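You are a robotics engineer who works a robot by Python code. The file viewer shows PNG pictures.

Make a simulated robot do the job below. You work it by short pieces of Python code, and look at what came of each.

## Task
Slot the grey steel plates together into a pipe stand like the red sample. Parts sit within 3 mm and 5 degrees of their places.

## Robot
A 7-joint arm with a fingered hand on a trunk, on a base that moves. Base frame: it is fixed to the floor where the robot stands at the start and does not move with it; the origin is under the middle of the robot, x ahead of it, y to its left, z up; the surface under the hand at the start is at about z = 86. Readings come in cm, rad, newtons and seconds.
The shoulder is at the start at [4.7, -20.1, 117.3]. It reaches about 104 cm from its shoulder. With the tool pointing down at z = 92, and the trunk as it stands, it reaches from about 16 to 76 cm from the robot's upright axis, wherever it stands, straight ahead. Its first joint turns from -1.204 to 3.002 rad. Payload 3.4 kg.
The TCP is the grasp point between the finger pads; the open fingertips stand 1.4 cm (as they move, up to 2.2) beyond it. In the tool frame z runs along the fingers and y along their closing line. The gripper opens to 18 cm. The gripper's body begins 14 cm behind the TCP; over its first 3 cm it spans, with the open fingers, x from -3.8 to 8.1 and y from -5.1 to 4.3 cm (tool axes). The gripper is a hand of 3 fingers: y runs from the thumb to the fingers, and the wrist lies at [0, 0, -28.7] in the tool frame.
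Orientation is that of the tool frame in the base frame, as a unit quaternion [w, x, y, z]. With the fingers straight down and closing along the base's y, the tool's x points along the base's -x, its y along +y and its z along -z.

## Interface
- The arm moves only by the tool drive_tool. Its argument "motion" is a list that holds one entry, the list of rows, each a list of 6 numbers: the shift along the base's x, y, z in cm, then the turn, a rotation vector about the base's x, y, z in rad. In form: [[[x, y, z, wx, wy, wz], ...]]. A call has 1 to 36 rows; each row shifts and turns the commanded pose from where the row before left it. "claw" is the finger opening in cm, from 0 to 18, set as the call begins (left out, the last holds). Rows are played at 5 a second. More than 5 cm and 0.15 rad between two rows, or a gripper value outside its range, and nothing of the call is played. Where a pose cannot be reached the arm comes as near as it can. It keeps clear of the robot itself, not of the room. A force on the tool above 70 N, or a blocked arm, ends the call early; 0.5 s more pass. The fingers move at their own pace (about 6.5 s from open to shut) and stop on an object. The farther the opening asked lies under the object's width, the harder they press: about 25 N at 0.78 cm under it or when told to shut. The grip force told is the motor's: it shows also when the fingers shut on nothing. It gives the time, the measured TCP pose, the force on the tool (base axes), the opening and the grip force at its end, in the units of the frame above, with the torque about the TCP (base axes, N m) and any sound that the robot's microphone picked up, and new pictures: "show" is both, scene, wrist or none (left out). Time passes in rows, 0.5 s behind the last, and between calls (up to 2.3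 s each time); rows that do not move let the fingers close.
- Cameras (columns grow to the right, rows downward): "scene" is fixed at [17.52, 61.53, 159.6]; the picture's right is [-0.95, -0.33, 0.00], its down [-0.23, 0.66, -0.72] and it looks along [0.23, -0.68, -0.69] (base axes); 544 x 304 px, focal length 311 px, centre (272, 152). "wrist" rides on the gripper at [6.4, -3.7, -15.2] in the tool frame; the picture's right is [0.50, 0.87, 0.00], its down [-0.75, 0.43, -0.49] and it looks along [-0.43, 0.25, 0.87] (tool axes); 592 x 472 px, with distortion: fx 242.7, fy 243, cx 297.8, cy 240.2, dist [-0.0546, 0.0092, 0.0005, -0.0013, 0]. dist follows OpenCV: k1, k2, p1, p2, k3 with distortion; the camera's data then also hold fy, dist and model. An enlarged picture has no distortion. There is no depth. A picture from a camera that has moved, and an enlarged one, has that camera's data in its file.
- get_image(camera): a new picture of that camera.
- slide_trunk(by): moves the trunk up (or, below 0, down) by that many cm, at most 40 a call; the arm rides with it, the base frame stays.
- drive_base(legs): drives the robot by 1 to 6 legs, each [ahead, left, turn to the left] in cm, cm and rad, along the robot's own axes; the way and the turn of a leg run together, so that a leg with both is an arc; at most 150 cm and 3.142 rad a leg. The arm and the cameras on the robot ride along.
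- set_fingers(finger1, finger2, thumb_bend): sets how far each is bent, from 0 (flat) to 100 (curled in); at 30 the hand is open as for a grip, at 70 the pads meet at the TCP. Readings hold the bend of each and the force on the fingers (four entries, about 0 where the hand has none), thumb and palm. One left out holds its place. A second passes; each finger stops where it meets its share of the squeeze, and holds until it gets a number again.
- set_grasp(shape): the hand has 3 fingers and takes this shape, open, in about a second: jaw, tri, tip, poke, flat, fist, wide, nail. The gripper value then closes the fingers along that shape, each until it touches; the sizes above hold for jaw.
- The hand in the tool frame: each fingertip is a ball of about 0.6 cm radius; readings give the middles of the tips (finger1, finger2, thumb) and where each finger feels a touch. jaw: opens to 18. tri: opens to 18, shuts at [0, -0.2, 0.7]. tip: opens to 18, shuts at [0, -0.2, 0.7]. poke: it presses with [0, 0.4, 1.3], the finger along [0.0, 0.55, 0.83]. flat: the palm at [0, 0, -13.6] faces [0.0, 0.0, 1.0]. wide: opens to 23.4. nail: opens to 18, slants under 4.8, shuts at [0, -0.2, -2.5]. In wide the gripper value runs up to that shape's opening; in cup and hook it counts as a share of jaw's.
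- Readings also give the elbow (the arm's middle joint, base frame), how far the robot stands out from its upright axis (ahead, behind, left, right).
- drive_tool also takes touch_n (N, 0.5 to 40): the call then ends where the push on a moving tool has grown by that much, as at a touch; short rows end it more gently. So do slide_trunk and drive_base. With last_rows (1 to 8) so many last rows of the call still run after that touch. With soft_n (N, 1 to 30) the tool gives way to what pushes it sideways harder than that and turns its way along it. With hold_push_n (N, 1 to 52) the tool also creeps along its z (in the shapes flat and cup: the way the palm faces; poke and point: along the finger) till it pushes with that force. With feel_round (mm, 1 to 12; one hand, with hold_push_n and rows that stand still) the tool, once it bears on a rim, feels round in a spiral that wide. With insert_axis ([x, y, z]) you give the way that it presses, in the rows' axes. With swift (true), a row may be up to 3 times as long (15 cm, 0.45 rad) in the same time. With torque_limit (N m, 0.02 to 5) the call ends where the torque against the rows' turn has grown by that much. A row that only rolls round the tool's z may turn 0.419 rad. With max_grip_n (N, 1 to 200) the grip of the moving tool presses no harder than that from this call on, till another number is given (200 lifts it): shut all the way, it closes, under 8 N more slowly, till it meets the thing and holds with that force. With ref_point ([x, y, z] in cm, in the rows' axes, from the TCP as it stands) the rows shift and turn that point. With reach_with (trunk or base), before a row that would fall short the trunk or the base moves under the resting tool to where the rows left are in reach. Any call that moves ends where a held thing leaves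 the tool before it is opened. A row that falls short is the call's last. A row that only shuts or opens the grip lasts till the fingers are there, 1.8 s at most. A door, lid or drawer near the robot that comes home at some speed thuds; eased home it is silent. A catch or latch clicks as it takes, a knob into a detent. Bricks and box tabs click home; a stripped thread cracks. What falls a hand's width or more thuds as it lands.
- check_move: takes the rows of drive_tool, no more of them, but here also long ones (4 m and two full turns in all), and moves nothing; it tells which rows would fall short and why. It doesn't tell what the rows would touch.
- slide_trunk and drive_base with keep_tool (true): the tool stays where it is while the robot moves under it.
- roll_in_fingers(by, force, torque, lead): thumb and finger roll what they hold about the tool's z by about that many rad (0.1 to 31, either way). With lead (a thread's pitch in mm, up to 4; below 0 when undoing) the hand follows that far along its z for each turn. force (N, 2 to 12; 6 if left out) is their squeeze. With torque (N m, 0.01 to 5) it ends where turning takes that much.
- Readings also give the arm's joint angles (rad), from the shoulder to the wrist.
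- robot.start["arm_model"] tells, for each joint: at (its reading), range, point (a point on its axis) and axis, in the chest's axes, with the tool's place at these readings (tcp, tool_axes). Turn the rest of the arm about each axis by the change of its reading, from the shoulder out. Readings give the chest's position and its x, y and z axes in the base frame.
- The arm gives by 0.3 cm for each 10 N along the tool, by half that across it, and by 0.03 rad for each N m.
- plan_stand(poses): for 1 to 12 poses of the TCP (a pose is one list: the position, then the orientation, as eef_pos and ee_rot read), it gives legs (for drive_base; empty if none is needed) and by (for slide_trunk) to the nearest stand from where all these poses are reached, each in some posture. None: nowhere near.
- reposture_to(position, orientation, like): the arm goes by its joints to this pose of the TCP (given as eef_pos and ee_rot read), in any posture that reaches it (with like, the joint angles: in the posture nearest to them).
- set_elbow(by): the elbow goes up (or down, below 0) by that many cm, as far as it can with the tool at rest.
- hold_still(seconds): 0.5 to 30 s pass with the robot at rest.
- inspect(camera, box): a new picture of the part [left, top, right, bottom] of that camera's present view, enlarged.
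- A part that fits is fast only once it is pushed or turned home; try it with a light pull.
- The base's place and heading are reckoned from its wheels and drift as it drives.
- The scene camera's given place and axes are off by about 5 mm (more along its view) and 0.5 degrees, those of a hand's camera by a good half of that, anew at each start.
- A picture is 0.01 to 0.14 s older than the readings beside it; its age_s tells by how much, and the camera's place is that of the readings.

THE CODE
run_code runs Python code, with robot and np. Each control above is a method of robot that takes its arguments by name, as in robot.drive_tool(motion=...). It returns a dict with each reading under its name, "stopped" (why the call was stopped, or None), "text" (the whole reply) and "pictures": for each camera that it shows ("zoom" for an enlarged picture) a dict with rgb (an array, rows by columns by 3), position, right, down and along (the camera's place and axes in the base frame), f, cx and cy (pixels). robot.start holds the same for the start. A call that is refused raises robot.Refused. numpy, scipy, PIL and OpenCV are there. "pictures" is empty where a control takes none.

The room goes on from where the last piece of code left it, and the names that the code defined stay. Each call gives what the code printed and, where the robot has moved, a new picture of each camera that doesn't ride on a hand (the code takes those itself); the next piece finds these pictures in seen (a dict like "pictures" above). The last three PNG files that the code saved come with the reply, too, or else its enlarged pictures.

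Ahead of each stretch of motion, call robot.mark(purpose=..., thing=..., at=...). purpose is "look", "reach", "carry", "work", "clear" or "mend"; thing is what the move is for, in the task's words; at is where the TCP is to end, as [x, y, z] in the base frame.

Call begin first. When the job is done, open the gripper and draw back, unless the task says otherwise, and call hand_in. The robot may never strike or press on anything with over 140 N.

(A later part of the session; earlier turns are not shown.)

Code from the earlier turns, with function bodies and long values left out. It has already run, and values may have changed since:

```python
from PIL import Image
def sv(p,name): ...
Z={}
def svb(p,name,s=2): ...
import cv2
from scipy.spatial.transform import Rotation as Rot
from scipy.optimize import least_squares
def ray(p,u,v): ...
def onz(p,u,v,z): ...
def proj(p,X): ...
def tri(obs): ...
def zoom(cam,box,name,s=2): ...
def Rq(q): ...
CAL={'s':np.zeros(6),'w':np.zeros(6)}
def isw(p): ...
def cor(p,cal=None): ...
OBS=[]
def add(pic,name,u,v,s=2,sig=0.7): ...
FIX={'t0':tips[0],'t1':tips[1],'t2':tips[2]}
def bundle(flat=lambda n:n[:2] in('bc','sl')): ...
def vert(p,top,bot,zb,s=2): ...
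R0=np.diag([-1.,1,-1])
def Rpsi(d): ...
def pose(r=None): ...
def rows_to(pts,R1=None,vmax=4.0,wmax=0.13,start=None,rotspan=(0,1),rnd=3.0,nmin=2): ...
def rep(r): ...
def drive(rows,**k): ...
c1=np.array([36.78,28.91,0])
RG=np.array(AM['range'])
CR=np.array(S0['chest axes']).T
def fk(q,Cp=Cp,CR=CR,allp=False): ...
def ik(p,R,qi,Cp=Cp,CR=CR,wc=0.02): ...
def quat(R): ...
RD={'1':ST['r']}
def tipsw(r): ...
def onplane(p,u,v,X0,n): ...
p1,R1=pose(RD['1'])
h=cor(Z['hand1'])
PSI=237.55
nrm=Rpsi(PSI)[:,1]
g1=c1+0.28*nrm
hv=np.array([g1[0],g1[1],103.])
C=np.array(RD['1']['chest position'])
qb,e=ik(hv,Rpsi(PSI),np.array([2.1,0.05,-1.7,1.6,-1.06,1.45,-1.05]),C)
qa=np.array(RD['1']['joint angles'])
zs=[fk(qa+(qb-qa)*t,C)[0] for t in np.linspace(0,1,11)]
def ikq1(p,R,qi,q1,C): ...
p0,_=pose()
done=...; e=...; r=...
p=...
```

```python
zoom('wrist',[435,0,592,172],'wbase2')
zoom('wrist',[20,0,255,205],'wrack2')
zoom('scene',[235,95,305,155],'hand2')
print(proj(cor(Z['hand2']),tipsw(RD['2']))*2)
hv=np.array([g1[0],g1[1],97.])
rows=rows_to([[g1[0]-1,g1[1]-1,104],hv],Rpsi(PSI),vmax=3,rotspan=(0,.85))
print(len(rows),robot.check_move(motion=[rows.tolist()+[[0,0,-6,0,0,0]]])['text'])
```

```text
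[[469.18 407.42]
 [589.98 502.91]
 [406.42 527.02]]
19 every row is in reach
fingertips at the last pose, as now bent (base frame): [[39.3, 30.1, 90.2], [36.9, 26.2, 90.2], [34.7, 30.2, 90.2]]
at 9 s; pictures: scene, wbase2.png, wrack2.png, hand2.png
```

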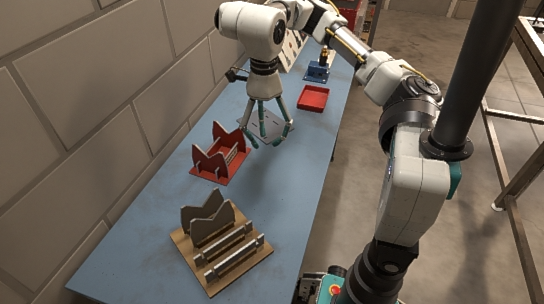

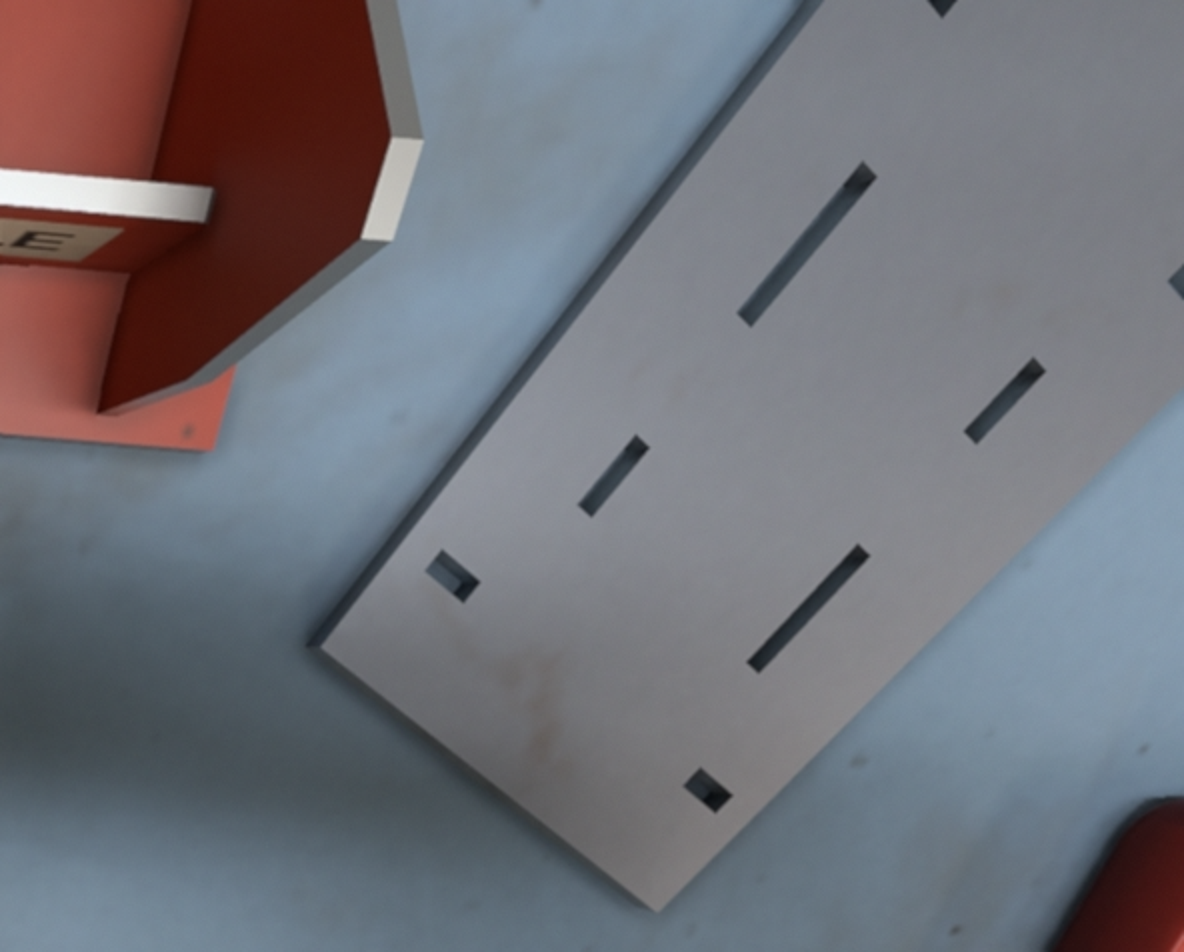

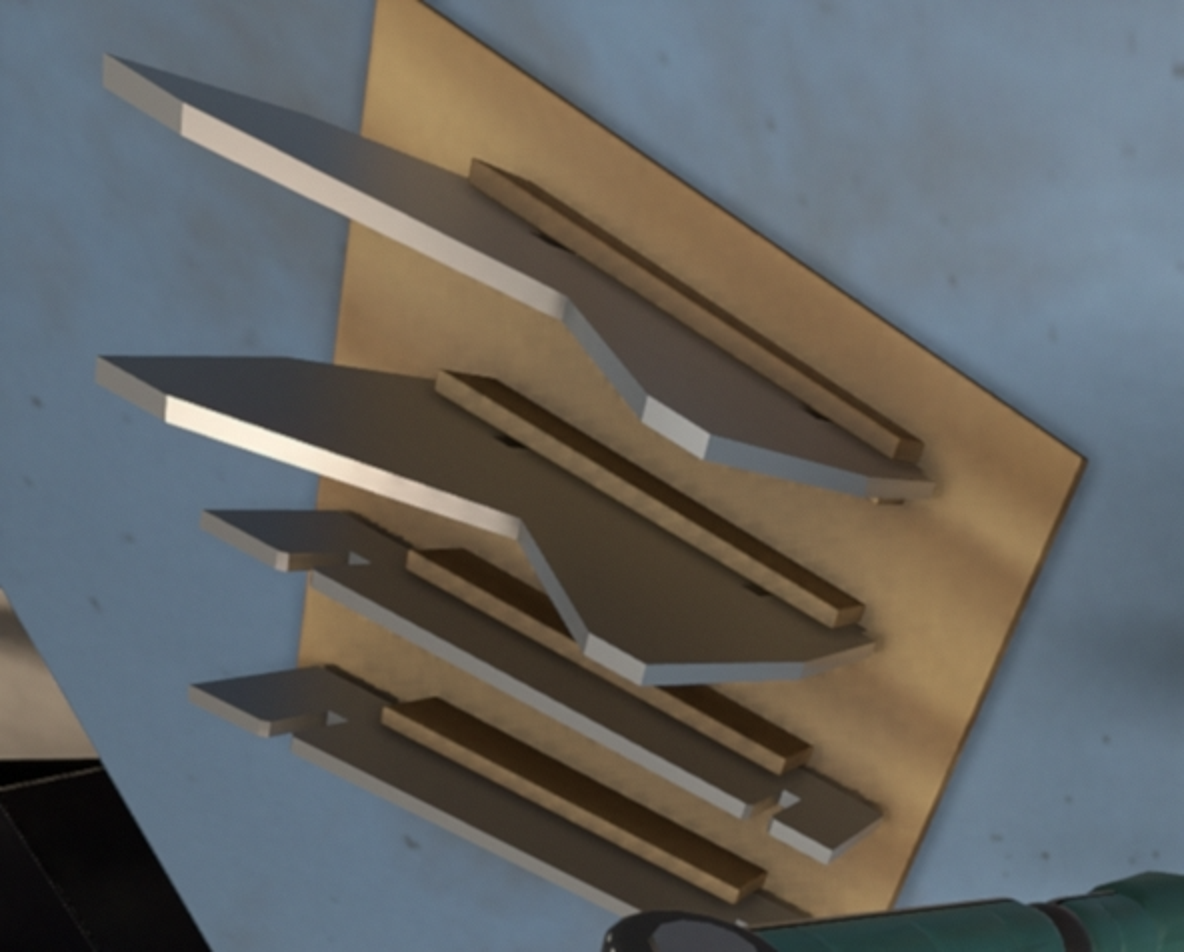

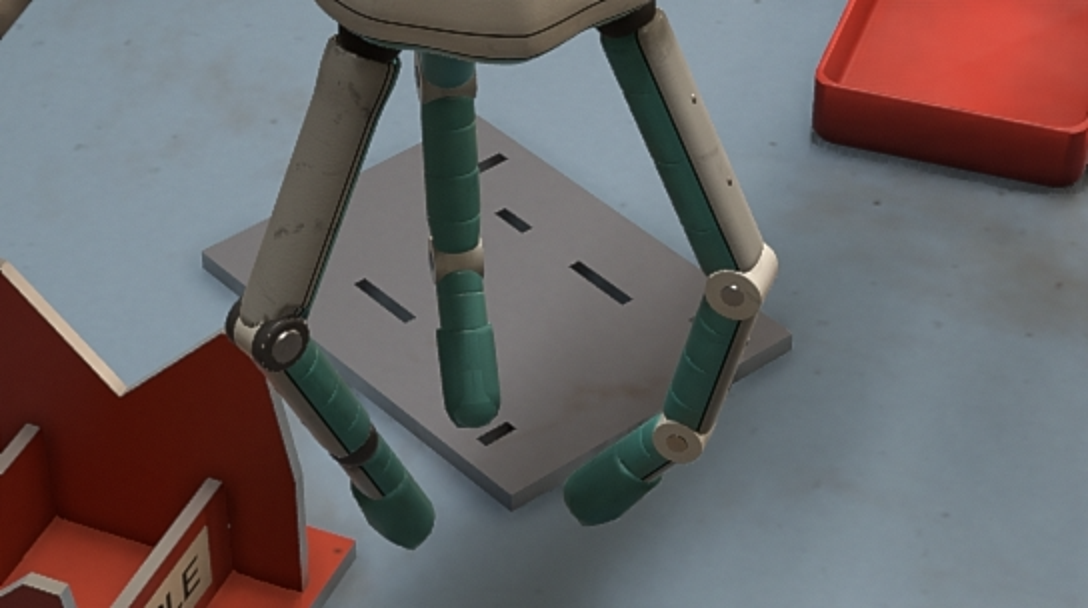

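```python
sw1={'a':[(181,519),(201,508),(251,573),(233,585)],'b':[(658,219),(681,206),(726,283),(705,296)],'c':[(949,703),(969,693),(1005,751),(985,762)],
's1':[(359,556),(419,519),(437,542),(377,579)],'l1':[(519,459),(638,387),(654,412),(536,484)],'s2':[(768,731),(830,698),(844,719),(783,752)],'l2':[(566,840),(673,782),(688,802),(581,860)]}
sw2={'b':[(683,786),(700,768),(733,795),(716,813)],'c':[(424,571),(442,549),(481,581),(463,603)],'s1':[(963,432),(1033,357),(1046,370),(976,444)],'l1':[(746,663),(858,544),(870,555),(758,674)],'s2':[(578,506),(637,434),(650,447),(591,518)],'l2':[(737,313),(863,161),(877,176),(751,327)]}
for k,v in sw1.items(): add('wbase1','sl'+k,*np.mean(v,0))
for k,v in sw2.items(): add('wbase2','sl'+k,*np.mean(v,0))
for n,a in [('bc0',(58,531)),('bc1',(758,80)),('bc2',(1123,742))]: add('wbase1',n,*a)
for n,a in [('bc1',(657,912)),('bc2',(320,648)),('sm0',(211,451)),('sm2',(391,241))]: add('wbase2',n,*a)
for n,obs in {'r1Lf':[('railL',298,369),('wrack2',191,684),('wrack1',731,841)],'r1Ln':[('railL',315,395),('wrack2',189,699),('wrack1',751,833)],
 'r1Rf':[('railR',667,276),('wrack1',727,279)],'r1Rn':[('railR',685,299),('wrack1',755,271)],'r2Lf':[('railL',133,121),('wrack2',203,510)],'r2Ln':[('railL',149,146),('wrack2',200,528)],
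 'r2Rf':[('railR',485,73),('wrack2',833,849)],'r2Rn':[('railR',503,94),('wrack2',828,864)],'brd':[('railR',835,533),('wrack1',713,60)]}.items():
    for o in obs: add(o[0],n,o[1],o[2],sig=1)
for nm,A,B in [('v1',[(308,333),(319,347),(353,306),(364,320),(627,144),(638,157),(667,122),(678,135)],[(97,356),(95,381),(167,395),(165,421),(590,631),(584,651),(648,665),(643,685)]),
  ('v2',[(214,203),(224,215),(258,178),(268,191),(526,28),(536,40),(565,6),(576,18)],[(105,53),(103,85),(184,102),(181,134),(648,395),(642,420),(710,433),(704,459)])]:
    for i,(a,b) in enumerate(zip(A,B)): add('vs',nm+'_%d'%i,*a,sig=1); add('wrack2',nm+'_%d'%i,*b,sig=1)
add('vs','v1n',523,327,sig=1);add('wrack2','v1n',517,539,sig=1);add('vs','v2n',426,204,sig=1);add('wrack2','v2n',562,321,sig=1)
for k in ('t0','t1','t2'): FIX.pop(k)
OBS[:]=[o for o in OBS if o[1] not in('t0','t1','t2')]
for key,pic,pts in [('1','hand1',[(578,541),(448,520),(540,466)]),('2','hand2',[(471,404),(590,500),(409,522)])]:
    for i,(X,a) in enumerate(zip(tipsw(RD[key]),pts)): FIX['t%s_%d'%(key,i)]=X; add(pic,'t%s_%d'%(key,i),*a,sig=2)
def pkey(p): return tuple(np.round(p['position'],2))
OLD=pkey(Z['wbase0'])
def pert(p,d):
    q=dict(p);R=Rot.from_rotvec(d[3:]).as_matrix(); q['position']=p['position']+d[:3]
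    for k in('right','down','along'): q[k]=R@p[k]
    return q
def bundle(flat=lambda n:n[:2] in('bc','sl')):
    names=sorted({o[1] for o in OBS if o[1] not in FIX})
    X0=np.array([tri([(cor(Z[o[0]]),o[2],o[3]) for o in OBS if o[1]==n])[0] for n in names])
    pics=sorted({o[0] for o in OBS}); keys=sorted({pkey(Z[p]) for p in pics if isw(Z[p])}); nk=len(keys)*6
    fl=[i for i,n in enumerate(names) if flat(n)]
    def f(x):
        cal={'s':x[:6],'w':x[6:12]}; D=dict(zip(keys,x[12:12+nk].reshape(-1,6))); X=x[12+nk:].reshape(-1,3); P=dict(zip(names,X)); P.update(FIX)
        r=[x[:3]/[.6,.6,1.],x[3:6]/.01,x[6:9]/.3,x[9:12]/.005,(X[fl,2]-X[fl,2].mean())/.02]
        for k,d in D.items(): r.append(d/(np.array([.5,.5,.03,.0015,.0015,.01]) if k==OLD else np.array([.03,.03,.03,.0015,.0015,.0015])))
        for pn in pics:
            oo=[o for o in OBS if o[0]==pn]; c=cor(Z[pn],cal)
            if isw(Z[pn]): c=pert(c,D[pkey(Z[pn])])
            r.append(((proj(c,np.array([P[o[1]] for o in oo]))-np.array([o[2:4] for o in oo]))/np.array([[o[4]] for o in oo])).ravel())
        return np.concatenate(r)
    s=least_squares(f,np.r_[CAL['s'],CAL['w'],np.zeros(nk),X0.ravel()])
    CAL['s']=s.x[:6];CAL['w']=s.x[6:12]
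    sd=np.sqrt(np.diag(np.linalg.inv(s.jac.T@s.jac)))
    print('rms',np.sqrt(np.mean(s.fun**2)),'s',s.x[:3],np.degrees(s.x[3:6]),'w',s.x[6:9],np.degrees(s.x[9:12]),'sd',sd[:3],sd[6:9],sd[12+nk:15+nk])
    for k,d in zip(keys,s.x[12:12+nk].reshape(-1,6)): print(np.array(k),d[:3],np.degrees(d[3:]))
    return dict(zip(names,s.x[12+nk:].reshape(-1,3)))
P=bundle()
for k,v in P.items(): print(k,v)
def line(a,b):
    d=a-b; return (a+b)/2,round(np.linalg.norm(d),2),round(np.degrees(np.arctan2(d[1],d[0])),2)
for n in('r1','r2'): print(n,line((P[n+'Lf']+P[n+'Ln'])/2,(P[n+'Rf']+P[n+'Rn'])/2))
for n in('v1','v2'): print(n,line((P[n+'_0']+P[n+'_1'])/2,(P[n+'_6']+P[n+'_7'])/2))
```

```text
rms 0.3693698030747993 s [ 0.14 -0.59  0.39] [ 0.16  0.47 -0.17] w [-0.01  0.54 -0.18] [-0.05 -0.09 -0.05] sd [0.24 0.14 0.53] [0.08 0.08 0.13] [0.16 0.21 0.16]
[ 33.74 -28.82 122.15] [-0.1   0.31  0.  ] [ 0.01  0.03 -0.02]
[ 33.87 -14.91 122.28] [-0.01 -0.01  0.  ] [-0.04  0.01  0.07]
[ 45.65   4.98 122.08] [-0.02 -0.   -0.  ] [ 0.01  0.05 -0.07]
bc0 [ 53.01 -34.6   87.32]
bc1 [ 37.69 -25.76  87.31]
bc2 [ 44.38 -14.18  87.32]
bc3 [ 59.69 -23.04  87.32]
brd [29.28 23.05 87.67]
r1Lf [41.34 36.18 92.53]
r1Ln [40.95 36.43 92.48]
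r1Rf [32.5  22.2  92.53]
r1Rn [32.09 22.49 92.52]
r2Lf [45.5  33.55 92.53]
r2Ln [45.08 33.83 92.54]
r2Rf [36.69 19.55 92.5 ]
r2Rn [36.26 19.82 92.48]
sla [ 51.49 -31.82  87.32]
slb [ 40.92 -25.7   87.32]
slc [ 45.94 -17.    87.32]
sld [ 56.53 -23.13  87.32]
sll1 [ 45.16 -26.21  87.32]
sll2 [ 52.27 -22.59  87.32]
sls1 [ 49.42 -28.68  87.32]
sls2 [ 48.   -20.13  87.33]
sm0 [ 48.55 -10.26  87.37]
sm1 [49.87  7.28 87.32]
sm2 [50.22 -7.75 97.98]
sm3 [51.17  4.54 97.77]
sm4 [61.39  3.94 97.74]
sm5 [55.41 -7.88 93.76]
sm6 [56.31  4.27 93.76]
v1_0 [47.97 28.26 98.74]
v1_1 [47.57 28.53 98.75]
v1_2 [47.34 27.24 98.78]
v1_3 [46.92 27.51 98.78]
v1_4 [43.17 20.58 98.74]
v1_5 [42.76 20.86 98.72]
v1_6 [42.5  19.58 98.71]
v1_7 [42.09 19.85 98.67]
v1n [44.83 24.19 94.81]
v2_0 [52.13 25.64 98.73]
v2_1 [51.72 25.89 98.76]
v2_2 [51.5  24.61 98.76]
v2_3 [51.08 24.89 98.77]
v2_4 [47.3  17.98 98.74]
v2_5 [46.9  18.25 98.71]
v2_6 [46.68 16.97 98.75]
v2_7 [46.25 17.23 98.72]
v2n [48.99 21.56 94.83]
r1 (array([36.72, 29.33, 92.51]), np.float64(16.53), np.float64(57.63))
r2 (array([40.88, 26.69, 92.51]), np.float64(16.55), np.float64(57.81))
v1 (array([45.03, 24.06, 98.72]), np.float64(10.26), np.float64(57.74))
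v2 (array([49.2 , 21.43, 98.74]), np.float64(10.24), np.float64(57.78))
at 9 s; pictures: none, as the robot has not moved
```

```python
PSI=237.7; nrm=Rpsi(PSI)[:,1]; c1=np.array([36.72,29.33,0]); g1=c1+0.30*nrm
robot.mark(purpose='reach',thing='first grey rail plate',at=[float(g1[0]),float(g1[1]),91.7])
rows=rows_to([[g1[0]-0.5,g1[1]-0.5,104],[g1[0],g1[1],95.5]],Rpsi(PSI),vmax=3,rotspan=(0,.8))
r=drive(rows,claw=3.6);RD['3']=r
print(r['joint angles'],r['fingertips'])
p=robot.get_image(camera='wrist')['pictures']['wrist'];Z['W3']=p;svb(p,'w3.png')
def overlay(name,pts=None,lines=None,s=2,out=None):
    p=cor(Z[name]); im=cv2.resize(Z[name]['rgb'],None,fx=s,fy=s,interpolation=cv2.INTER_CUBIC)
    if pts is not None:
        for u in proj(p,np.array(pts))*s-0.5:
            if np.abs(u).max()<5000: cv2.circle(im,tuple(int(round(x*16)) for x in u),40,(255,255,0),1,cv2.LINE_AA,4)
    for L in lines or []:
        u=proj(p,np.array(L))*s-0.5; cv2.polylines(im,[np.round(u*16).astype(np.int32)],True,(255,255,0),1,cv2.LINE_AA,4)
    Image.fromarray(im).save((out or name)+'.png')
def zoom3(cam,X,name,m=6,s=2):
    full=cor(robot.get_image(camera=cam)['pictures'][cam]); u=proj(full,np.array(X)); H,Wd=full['rgb'].shape[:2]
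    b=[max(0,u[:,0].min()-m),max(0,u[:,1].min()-m),min(Wd,u[:,0].max()+m),min(H,u[:,1].max()+m)]
    return zoom(cam,b,name,s)
zoom3('wrist',[P[k] for k in P if k[:2]=='r1'],'wr3',m=15); overlay('wr3',list(P.values())+list(tipsw(r)))
```

```text
pos [37.03 29.37 95.33] rpy [   0.02    0.51 -122.  ] F [0.0, 0.2, 0.2] T [-0.01, 0.02, 0.01] w 3.54 ff 0.1 stop None
[1.737, 0.017, -1.468, 1.67, -1.492, 1.662, -0.925] [[2.08, 1.22, 0.74], [-2.09, 1.15, 0.63], [-0.03, -2.49, 0.72]]
at 14 s; pictures: scene, w3.png, wr3.png
```

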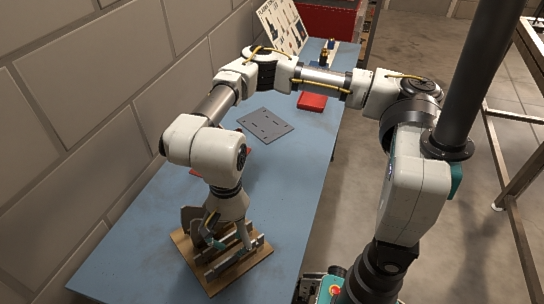

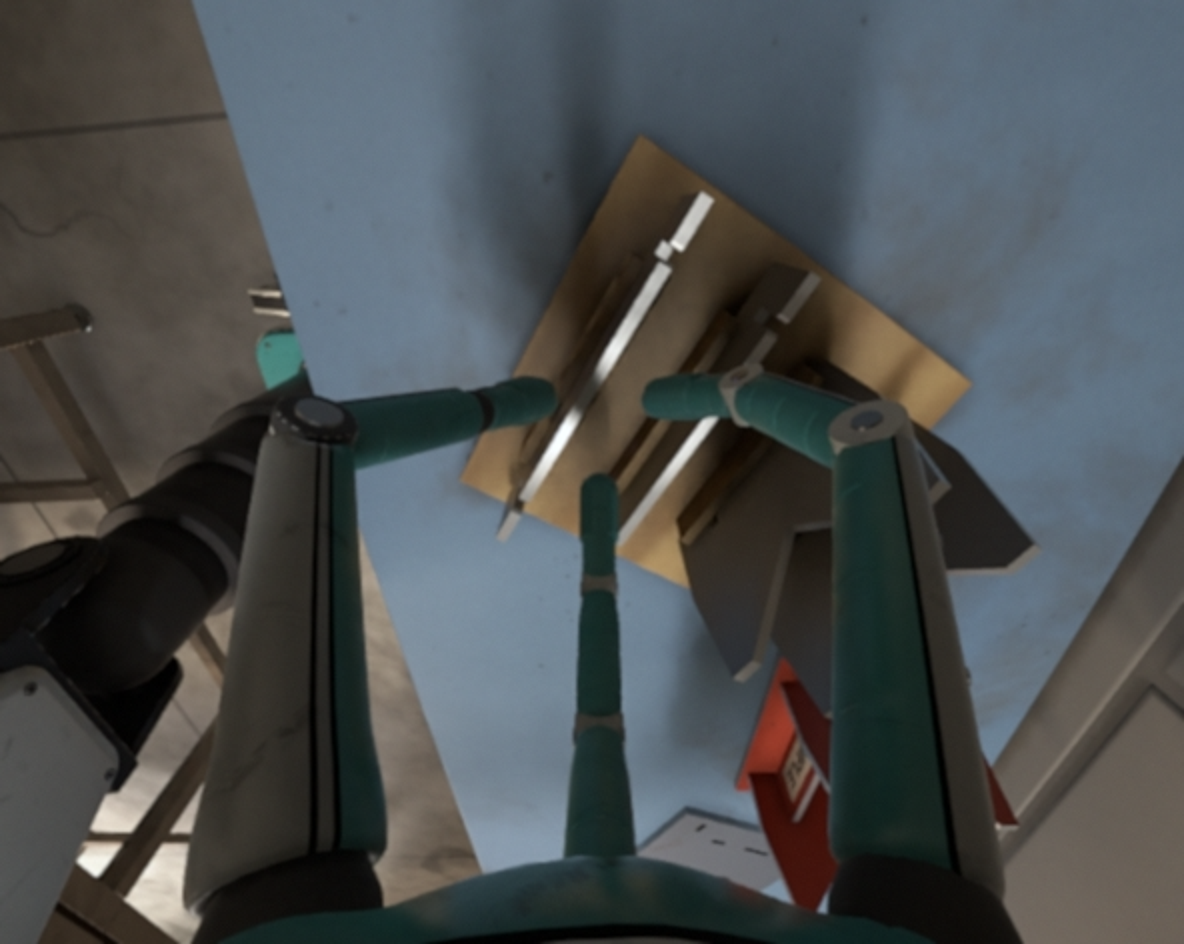

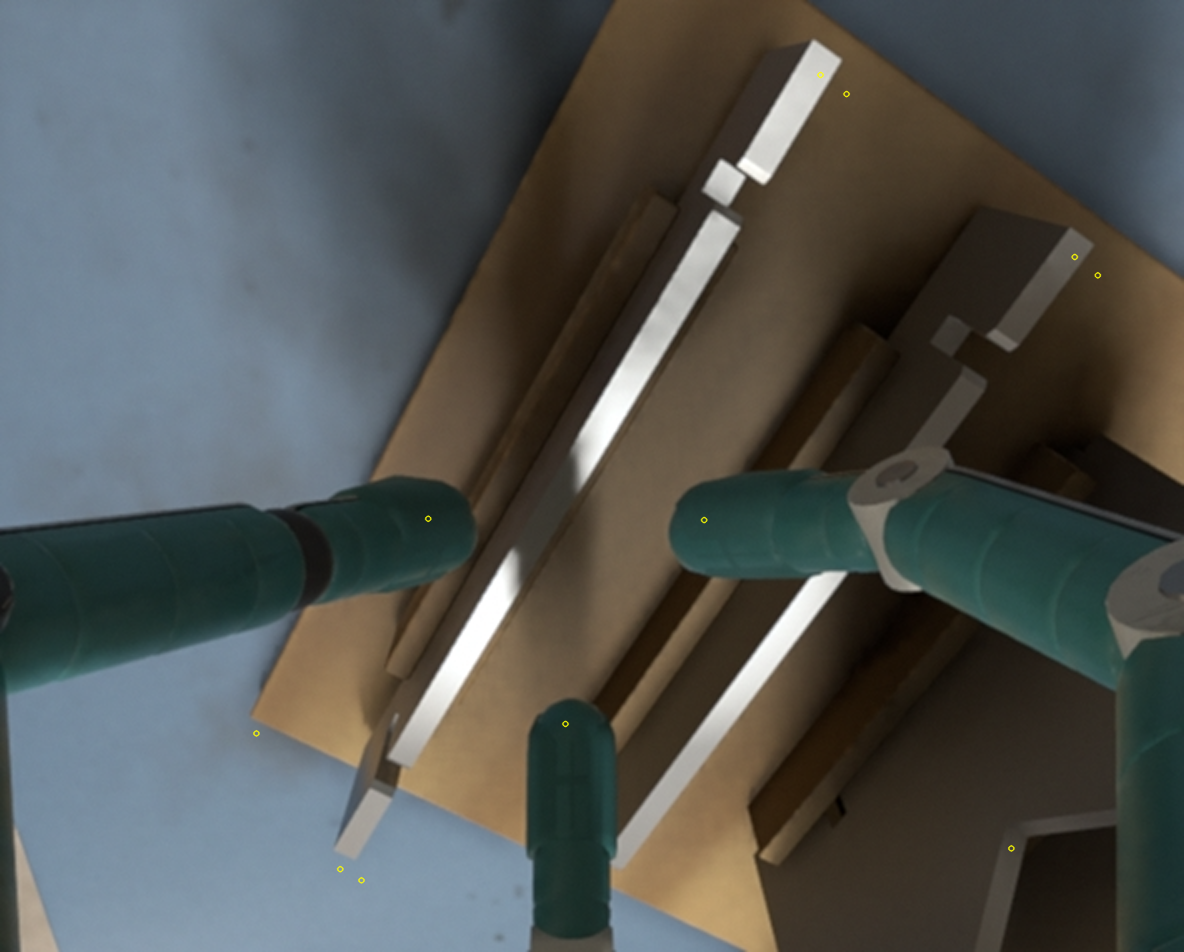

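```python
zoom('wrist',[250,178,350,258],'wtips3')
overlay('wtips3',list(tipsw(RD['3'])))
print(Z['wtips3']['f'],proj(cor(Z['wtips3']),tipsw(RD['3']))*2,proj(Z['wtips3'],tipsw(RD['3']))*2)
zoom('scene',[190,212,275,285],'hand3'); overlay('hand3',list(tipsw(RD['3']))+[P[k] for k in P if k[0]=='r'])
print(proj(cor(Z['hand3']),tipsw(RD['3']))*2)
for key,pic in [('1','W1'),('2','W2'),('3','W3')]:
    p,R=pose(RD[key]); c=Z[pic]; print(R.T@(c['position']-p), np.round(R.T@c['along'],4).tolist(),np.round(R.T@c['right'],4).tolist())
```

```text
1427.6 [[925.14 234.02]
 [569.6  756.67]
 [217.71 230.74]] [[922.82 321.57]
 [564.19 841.77]
 [208.06 318.87]]
[[463.93 317.35]
 [591.19 231.66]
 [605.64 370.56]]
[  6.24  -3.49 -15.1 ] [-0.4259, 0.2432, 0.8715] [0.4983, 0.867, 0.0016]
[  6.46  -3.87 -15.02] [-0.4251, 0.2442, 0.8717] [0.4994, 0.8664, 0.0009]
[  6.4   -3.74 -15.34] [-0.4261, 0.246, 0.8705] [0.4996, 0.8663, -0.0002]
at 14 s; pictures: wtips3.png, hand3.png
```

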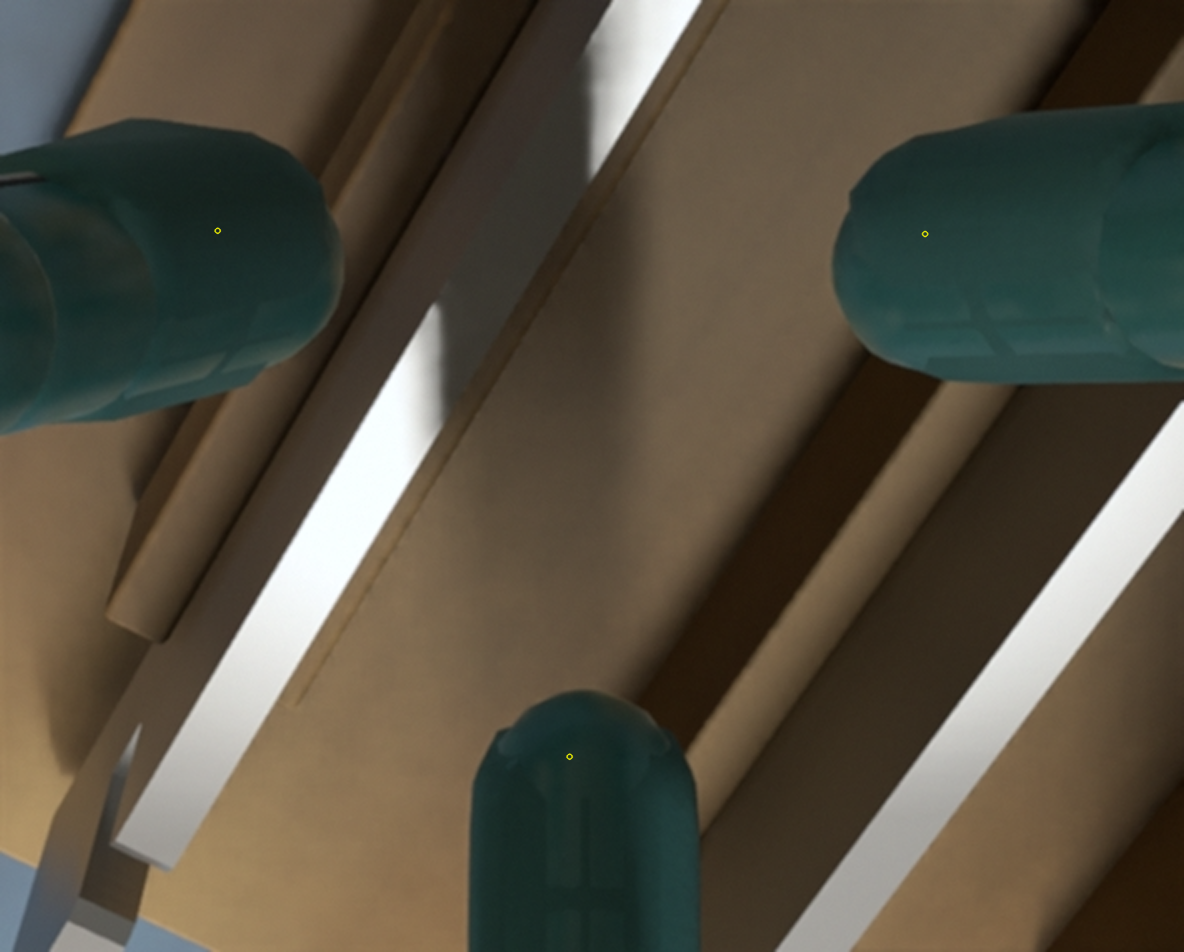

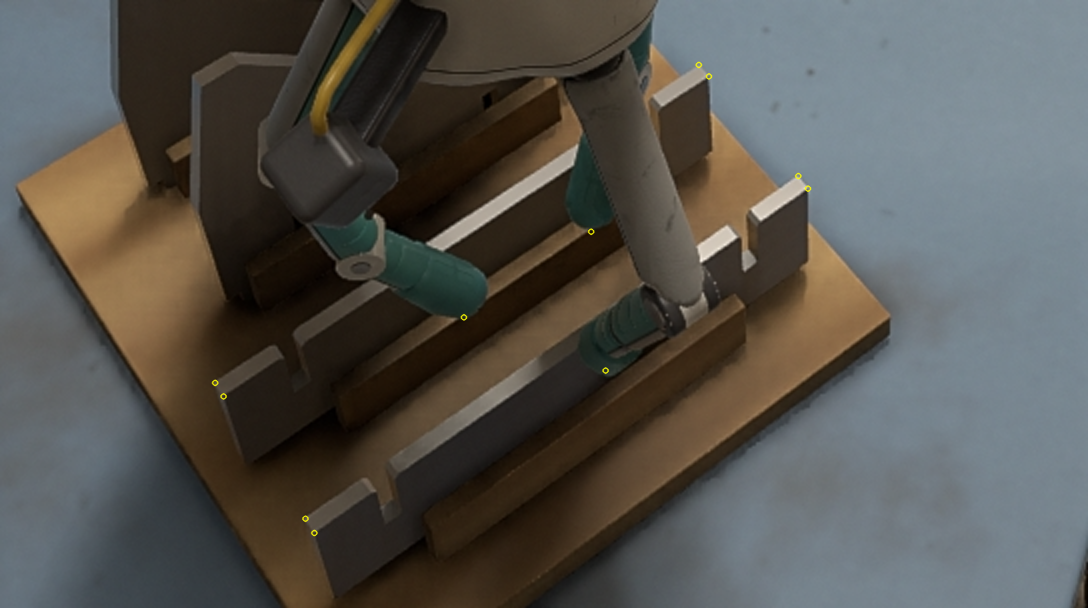

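```python
r=robot.get_image(camera='wrist'); print(r['text'], r['pictures']['wrist']['position'],Z['W3']['position'])
CAMT=np.array([6.4,-3.7,-15.2]); _r=np.array([.5,.866,0]);_a=np.array([-.4262,.2461,.8705]);_a/=np.linalg.norm(_a);_d=np.cross(_a,_r)
CAMR=np.array([_r,_d,_a]).T
def toolpose(p):  # nominal tool pose that belongs to an uncorrected wrist picture
    M=np.array([p['right'],p['down'],p['along']]).T; U,_,Vt=np.linalg.svd(M@CAMR.T); R=U@Vt
    return p['position']-R@CAMT,R
def camat(p,t,R,cal=None):
    q=dict(p); q['position']=t+R@CAMT; q['right'],q['down'],q['along']=(R@CAMR).T; return cor(q,cal)
for n,a in [('r1Ln',(813,39)),('r1Lf',(842,59)),('r1Rn',(334,849)),('r1Rf',(355,859)),('r2Ln',(1070,226)),('r2Lf',(1094,244)),('brd',(251,716)),('v1n',(1007,826))]: add('wr3',n,*a,sig=1)
OBS[:]=[o for o in OBS if o[1] not in FIX]
def symtips(r): return np.array([[.866*r,.5*r,.7],[-.866*r,.5*r,.7],[0,-r,.7]])
TIPOBS=[('hand1','W1',symtips(2.68),[(578,541),(448,520),(540,466)],1.5),('hand2','W2',symtips(2.68),[(471,404),(590,500),(409,522)],1.5),
 ('hand3','W3',symtips(2.42),[(464,293),(590,207),(606,353)],1.5),('wtips3','W3',symtips(2.42),[(931,268),(582,782),(246,268)],4),
 ('hand0','W0',symtips(9.56),[(707,555),(330,483),(604,360)],1.5)]
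def bundle(flat=lambda n:n[:2] in('bc','sl')):
    global TP
    names=sorted({o[1] for o in OBS})
    X0=np.array([P[n] if n in P else tri([(cor(Z[o[0]]),o[2],o[3]) for o in OBS if o[1]==n])[0] for n in names])
    pics=sorted({o[0] for o in OBS}); T0={pkey(Z[p]):toolpose(Z[p]) for p in pics if isw(Z[p])}; keys=list(T0); nk=len(keys)*6
    groups=[[i for i,n in enumerate(names) if flat(n) or n in('sm0','sm1')],[i for i,n in enumerate(names) if n[:2] in('r1','r2')]]
    def tp(x): return {k:(T0[k][0]+d[:3],Rot.from_rotvec(d[3:]).as_matrix()@T0[k][1]) for k,d in zip(keys,x[12:12+nk].reshape(-1,6))}
    def f(x):
        cal={'s':x[:6],'w':x[6:12]}; T=tp(x); X=x[12+nk:].reshape(-1,3); P=dict(zip(names,X))
        r=[x[:3]/[.6,.6,1.],x[3:6]/.01,x[6:9]/.3,x[9:12]/.005]+[(X[g,2]-X[g,2].mean())/.02 for g in groups]
        for k,d in zip(keys,x[12:12+nk].reshape(-1,6)): r.append(d/(np.array([.5,.5,.2,.004,.004,.01]) if k==OLD else np.array([.2,.2,.2,.004,.004,.004])))
        for pn in pics:
            oo=[o for o in OBS if o[0]==pn]; c=camat(Z[pn],*T[pkey(Z[pn])],cal) if isw(Z[pn]) else cor(Z[pn],cal)
            r.append(((proj(c,np.array([P[o[1]] for o in oo]))-np.array([o[2:4] for o in oo]))/np.array([[o[4]] for o in oo])*2).ravel())
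        for pn,wn,tt,uv,sg in TIPOBS:
            t,R=T[pkey(Z[wn])]; c=camat(Z[pn],t,R,cal) if isw(Z[pn]) else cor(Z[pn],cal)
            r.append(((proj(c,tt@R.T+t)-np.array(uv)/2)/sg).ravel())
        return np.concatenate(r)
    s=least_squares(f,np.r_[CAL['s'],CAL['w'],np.zeros(nk),X0.ravel()])
    CAL['s']=s.x[:6];CAL['w']=s.x[6:12]; TP=tp(s.x)
    sd=np.sqrt(np.diag(np.linalg.inv(s.jac.T@s.jac)))
    print('rms',np.sqrt(np.mean(s.fun**2)),'s',s.x[:3],np.degrees(s.x[3:6]),'w',s.x[6:9],np.degrees(s.x[9:12]),'sd',sd[:3],sd[6:9],sd[12+nk:15+nk])
    for k,d in zip(keys,s.x[12:12+nk].reshape(-1,6)): print(T0[k][0],d[:3],np.degrees(d[3:]))
    print('tipres',s.fun[-30:])
    return dict(zip(names,s.x[12+nk:].reshape(-1,3)))
P=bundle()
for n in('r1','r2'): print(n,line((P[n+'Lf']+P[n+'Ln'])/2,(P[n+'Rf']+P[n+'Rn'])/2))
for n in('v1','v2'): print(n,line((P[n+'_0']+P[n+'_1'])/2,(P[n+'_6']+P[n+'_7'])/2))
print('base',line((P['sla']+P['sld'])/2,(P['slb']+P['slc'])/2))
t,R=TP[pkey(Z['W3'])]
def rpy(R): return Rot.from_matrix(R@R0.T).as_euler('xyz',degrees=True)
print(t,rpy(R))
for k in P:
    if k[:2]=='r1': print(k,R.T@(P[k]-t))
```

```text
taken [ 37.17  36.67 110.73] [ 37.17  36.67 110.73]
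rms 0.6097719587371342 s [ 0.   -0.34 -0.14] [ 0.15  0.52 -0.39] w [-0.09  0.4  -0.16] [-0.08 -0.04 -0.12] sd [0.23 0.14 0.35] [0.05 0.05 0.08] [0.19 0.21 0.14]
[ 40.14 -25.1  106.95] [0.02 0.27 0.02] [-0.04  0.28  0.06]
[ 39.91 -10.74 107.06] [-0.02  0.04 -0.03] [-0.01 -0.04  0.1 ]
[ 38.21   5.06 106.9 ] [-0.09  0.09 -0.01] [-0.01  0.05 -0.04]
[36.99 29.4  95.47] [ 0.1  -0.15 -0.01] [-0.16  0.09  0.01]
tipres [-0.07  0.19  0.35  0.33  0.07  0.6   0.72  0.92  0.15 -0.83  0.01 -0.74  0.45 -0.1   0.45  0.47 -0.72 -2.94  0.56 -1.13 -0.05  0.09 -1.6  -1.31 -1.23 -0.51
  0.17 -0.06 -0.43 -0.14]
r1 (array([36.63, 29.65, 92.18]), np.float64(16.66), np.float64(57.79))
r2 (array([40.84, 27.01, 92.18]), np.float64(16.67), np.float64(57.95))
v1 (array([45.03, 24.38, 98.43]), np.float64(10.34), np.float64(57.88))
v2 (array([49.23, 21.74, 98.44]), np.float64(10.33), np.float64(57.91))
base (array([ 48.84, -24.51,  86.91]), np.float64(12.32), np.float64(-29.94))
[37.09 29.24 95.46] [   0.04    0.34 -122.03]
r1Lf [ 8.42 -0.34  3.32]
r1Ln [ 8.42 -0.83  3.34]
r1Rf [-8.26 -0.39  3.22]
r1Rn [-8.23 -0.89  3.23]
at 14 s; pictures: none, as the robot has not moved
```

```python
def goto(pts,R1=None,start=None,**k):
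    kk={a:k.pop(a) for a in ('vmax','wmax','rotspan','rnd','nmin') if a in k}
    return drive(rows_to(pts,R1,start=start or now(),**kk),**k)
def now(name='Wn'):
    Z[name]=robot.get_image(camera='wrist')['pictures']['wrist']; return toolpose(Z[name])
PSI=237.85; nrm=Rpsi(PSI)[:,1]; g1=np.array([36.63,29.65,91.4])+0.30*nrm
goto([g1],Rpsi(PSI),start=(t,R),vmax=1.2)
r=drive(np.zeros((3,6)),claw=0); print(r['text'])
t4,R4=now('W4'); print(t4,rpy(R4))
zoom3('wrist',[P[k] for k in P if k[:2]=='r1'],'wr4',m=15); overlay('wr4',list(P.values()))
zoom('scene',[190,212,275,285],'hand4'); overlay('hand4',[P[k] for k in P if k[0]=='r'])
```

```text
pos [36.88 29.4  91.27] rpy [  -0.41   -0.03 -122.1 ] F [1.1, 0.5, 0.3] T [0.0, 0.01, 0.01] w 3.54 ff 0.0 stop None
pos [36.77 29.48 91.19] rpy [  -0.36    0.07 -122.1 ] F [-0.3, 0.1, 0.1] T [-0.02, 0.03, 0.0] w 0.45 ff 25.0 stop None
clock: 16.9
eef_pos: [36.77, 29.48, 91.19]
ee_rot: [-0.003, 0.875, 0.484, -0.001]
contact_force: [-0.3, 0.1, 0.1]
mean force: [-0.17, 0.14, 0.15]
torque: [-0.02, 0.03, 0.0]
gripper_width: 0.45
finger_force: 25.0
shape: jaw
bend: [71.0, 71.0, 68.0]
finger forces: [0.0, 0.0, 0.0, 0.0, 24.5, 0.0]
fingertips: [[0.3, 0.38, 0.56], [-0.38, 0.38, 0.62], [-0.02, -0.84, 0.57]]
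touch: [-, -, [0.01, -0.56, 0.7]]
joint angles: [1.679, 0.016, -1.522, 1.677, -1.546, 1.614, -0.923]
elbow: [43.09, -5.7, 118.64]
joints allow a turn about the tool's z of: [3.84, -1.92]
trunk travel left (down, up): [-28.1, 26.1]
robot x, y, heading: [0.2, 12.08, -0.004]
stands out: [50.8, 25.9, 27.4, 26.4]
chest position: [2.92, 12.03, 117.59]
chest axes: [[0.9958, -0.0026, -0.0919], [0.0028, 1.0, 0.0011], [0.0919, -0.0014, 0.9958]]
[36.93 29.51 91.19] [  -0.28    0.02 -122.02]
at 17 s; pictures: scene, wr4.png, hand4.png
```

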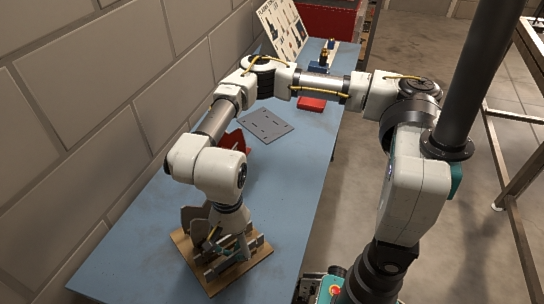

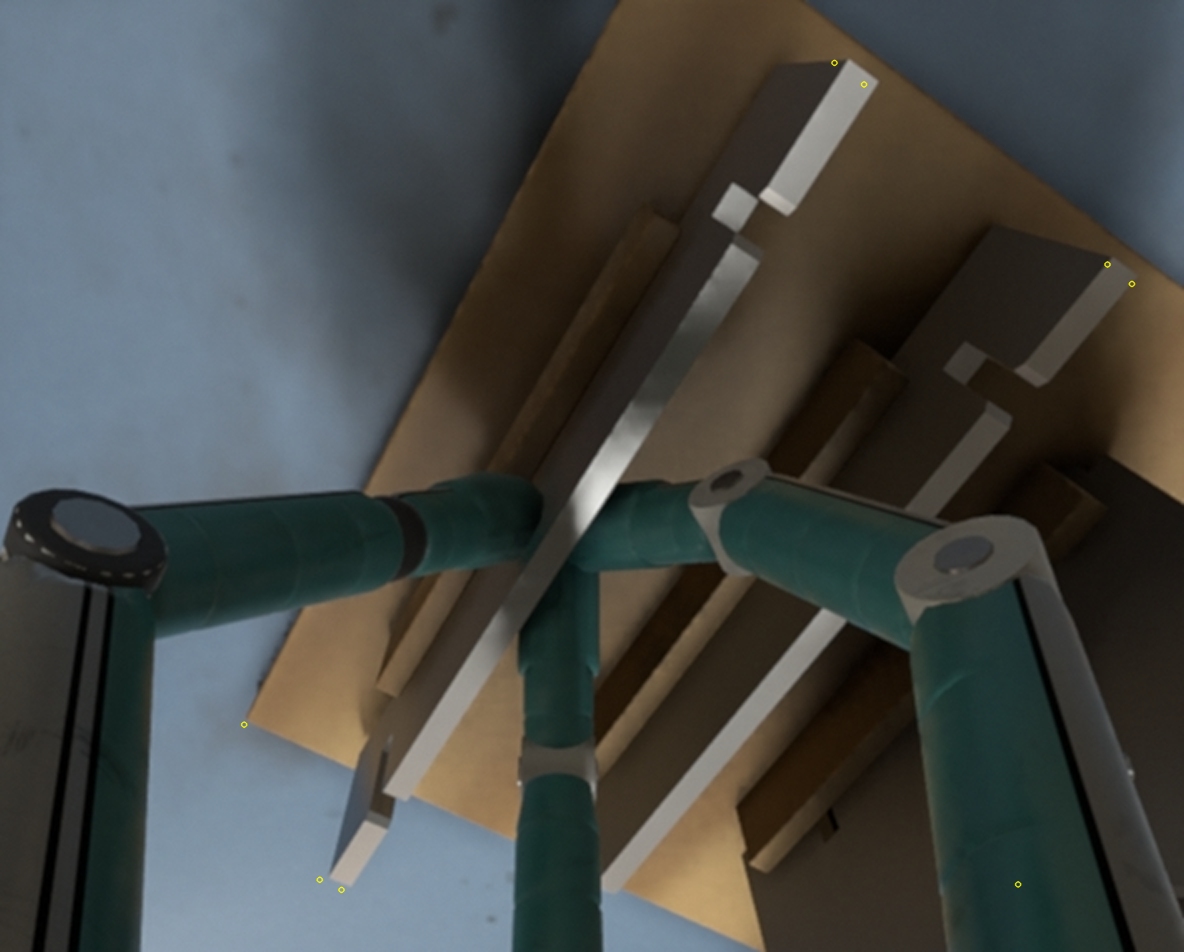

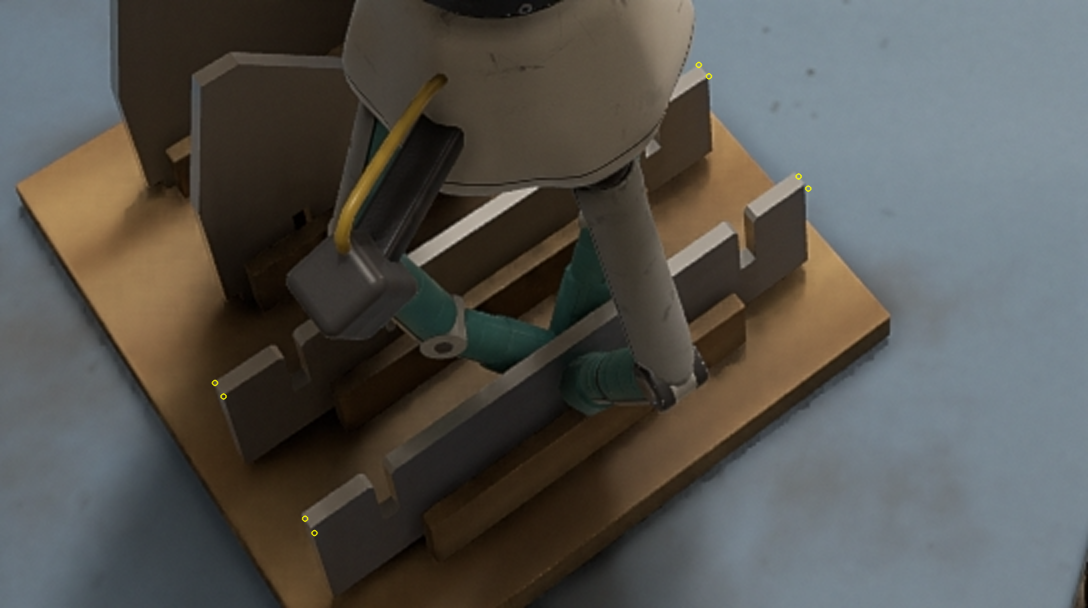

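```python
robot.mark(purpose='carry',thing='first grey rail plate',at=[48.8,-24.5,90.1])
r=drive([[0,0,d,0,0,0] for d in (0.3,0.6,0.9,1.1,1.2,1.2,1.0,0.5)]); print(r['fingertips'])
t5,R5=now('W5'); print(t5,rpy(R5))
def boxpts(t,R,x=8.5,z0=-1.2,z1=4.2): return np.array([[a,-.3,c] for a in(-x,x) for c in(z0,z1)])@R.T+t
zoom3('wrist',boxpts(t5,R5),'wr5',m=12)
zoom3('scene',boxpts(t5,R5),'sr5',m=3)
```

```text
pos [36.63 29.68 98.22] rpy [  -0.36    0.07 -122.1 ] F [0.2, 0.2, -3.3] T [0.02, 0.01, 0.02] w 0.45 ff 25.1 stop None
[[0.3, 0.38, 0.56], [-0.38, 0.38, 0.62], [-0.02, -0.84, 0.57]]
[36.73 29.78 98.22] [  -0.25    0.01 -122.07]
at 19 s; pictures: scene, wr5.png, sr5.png
```

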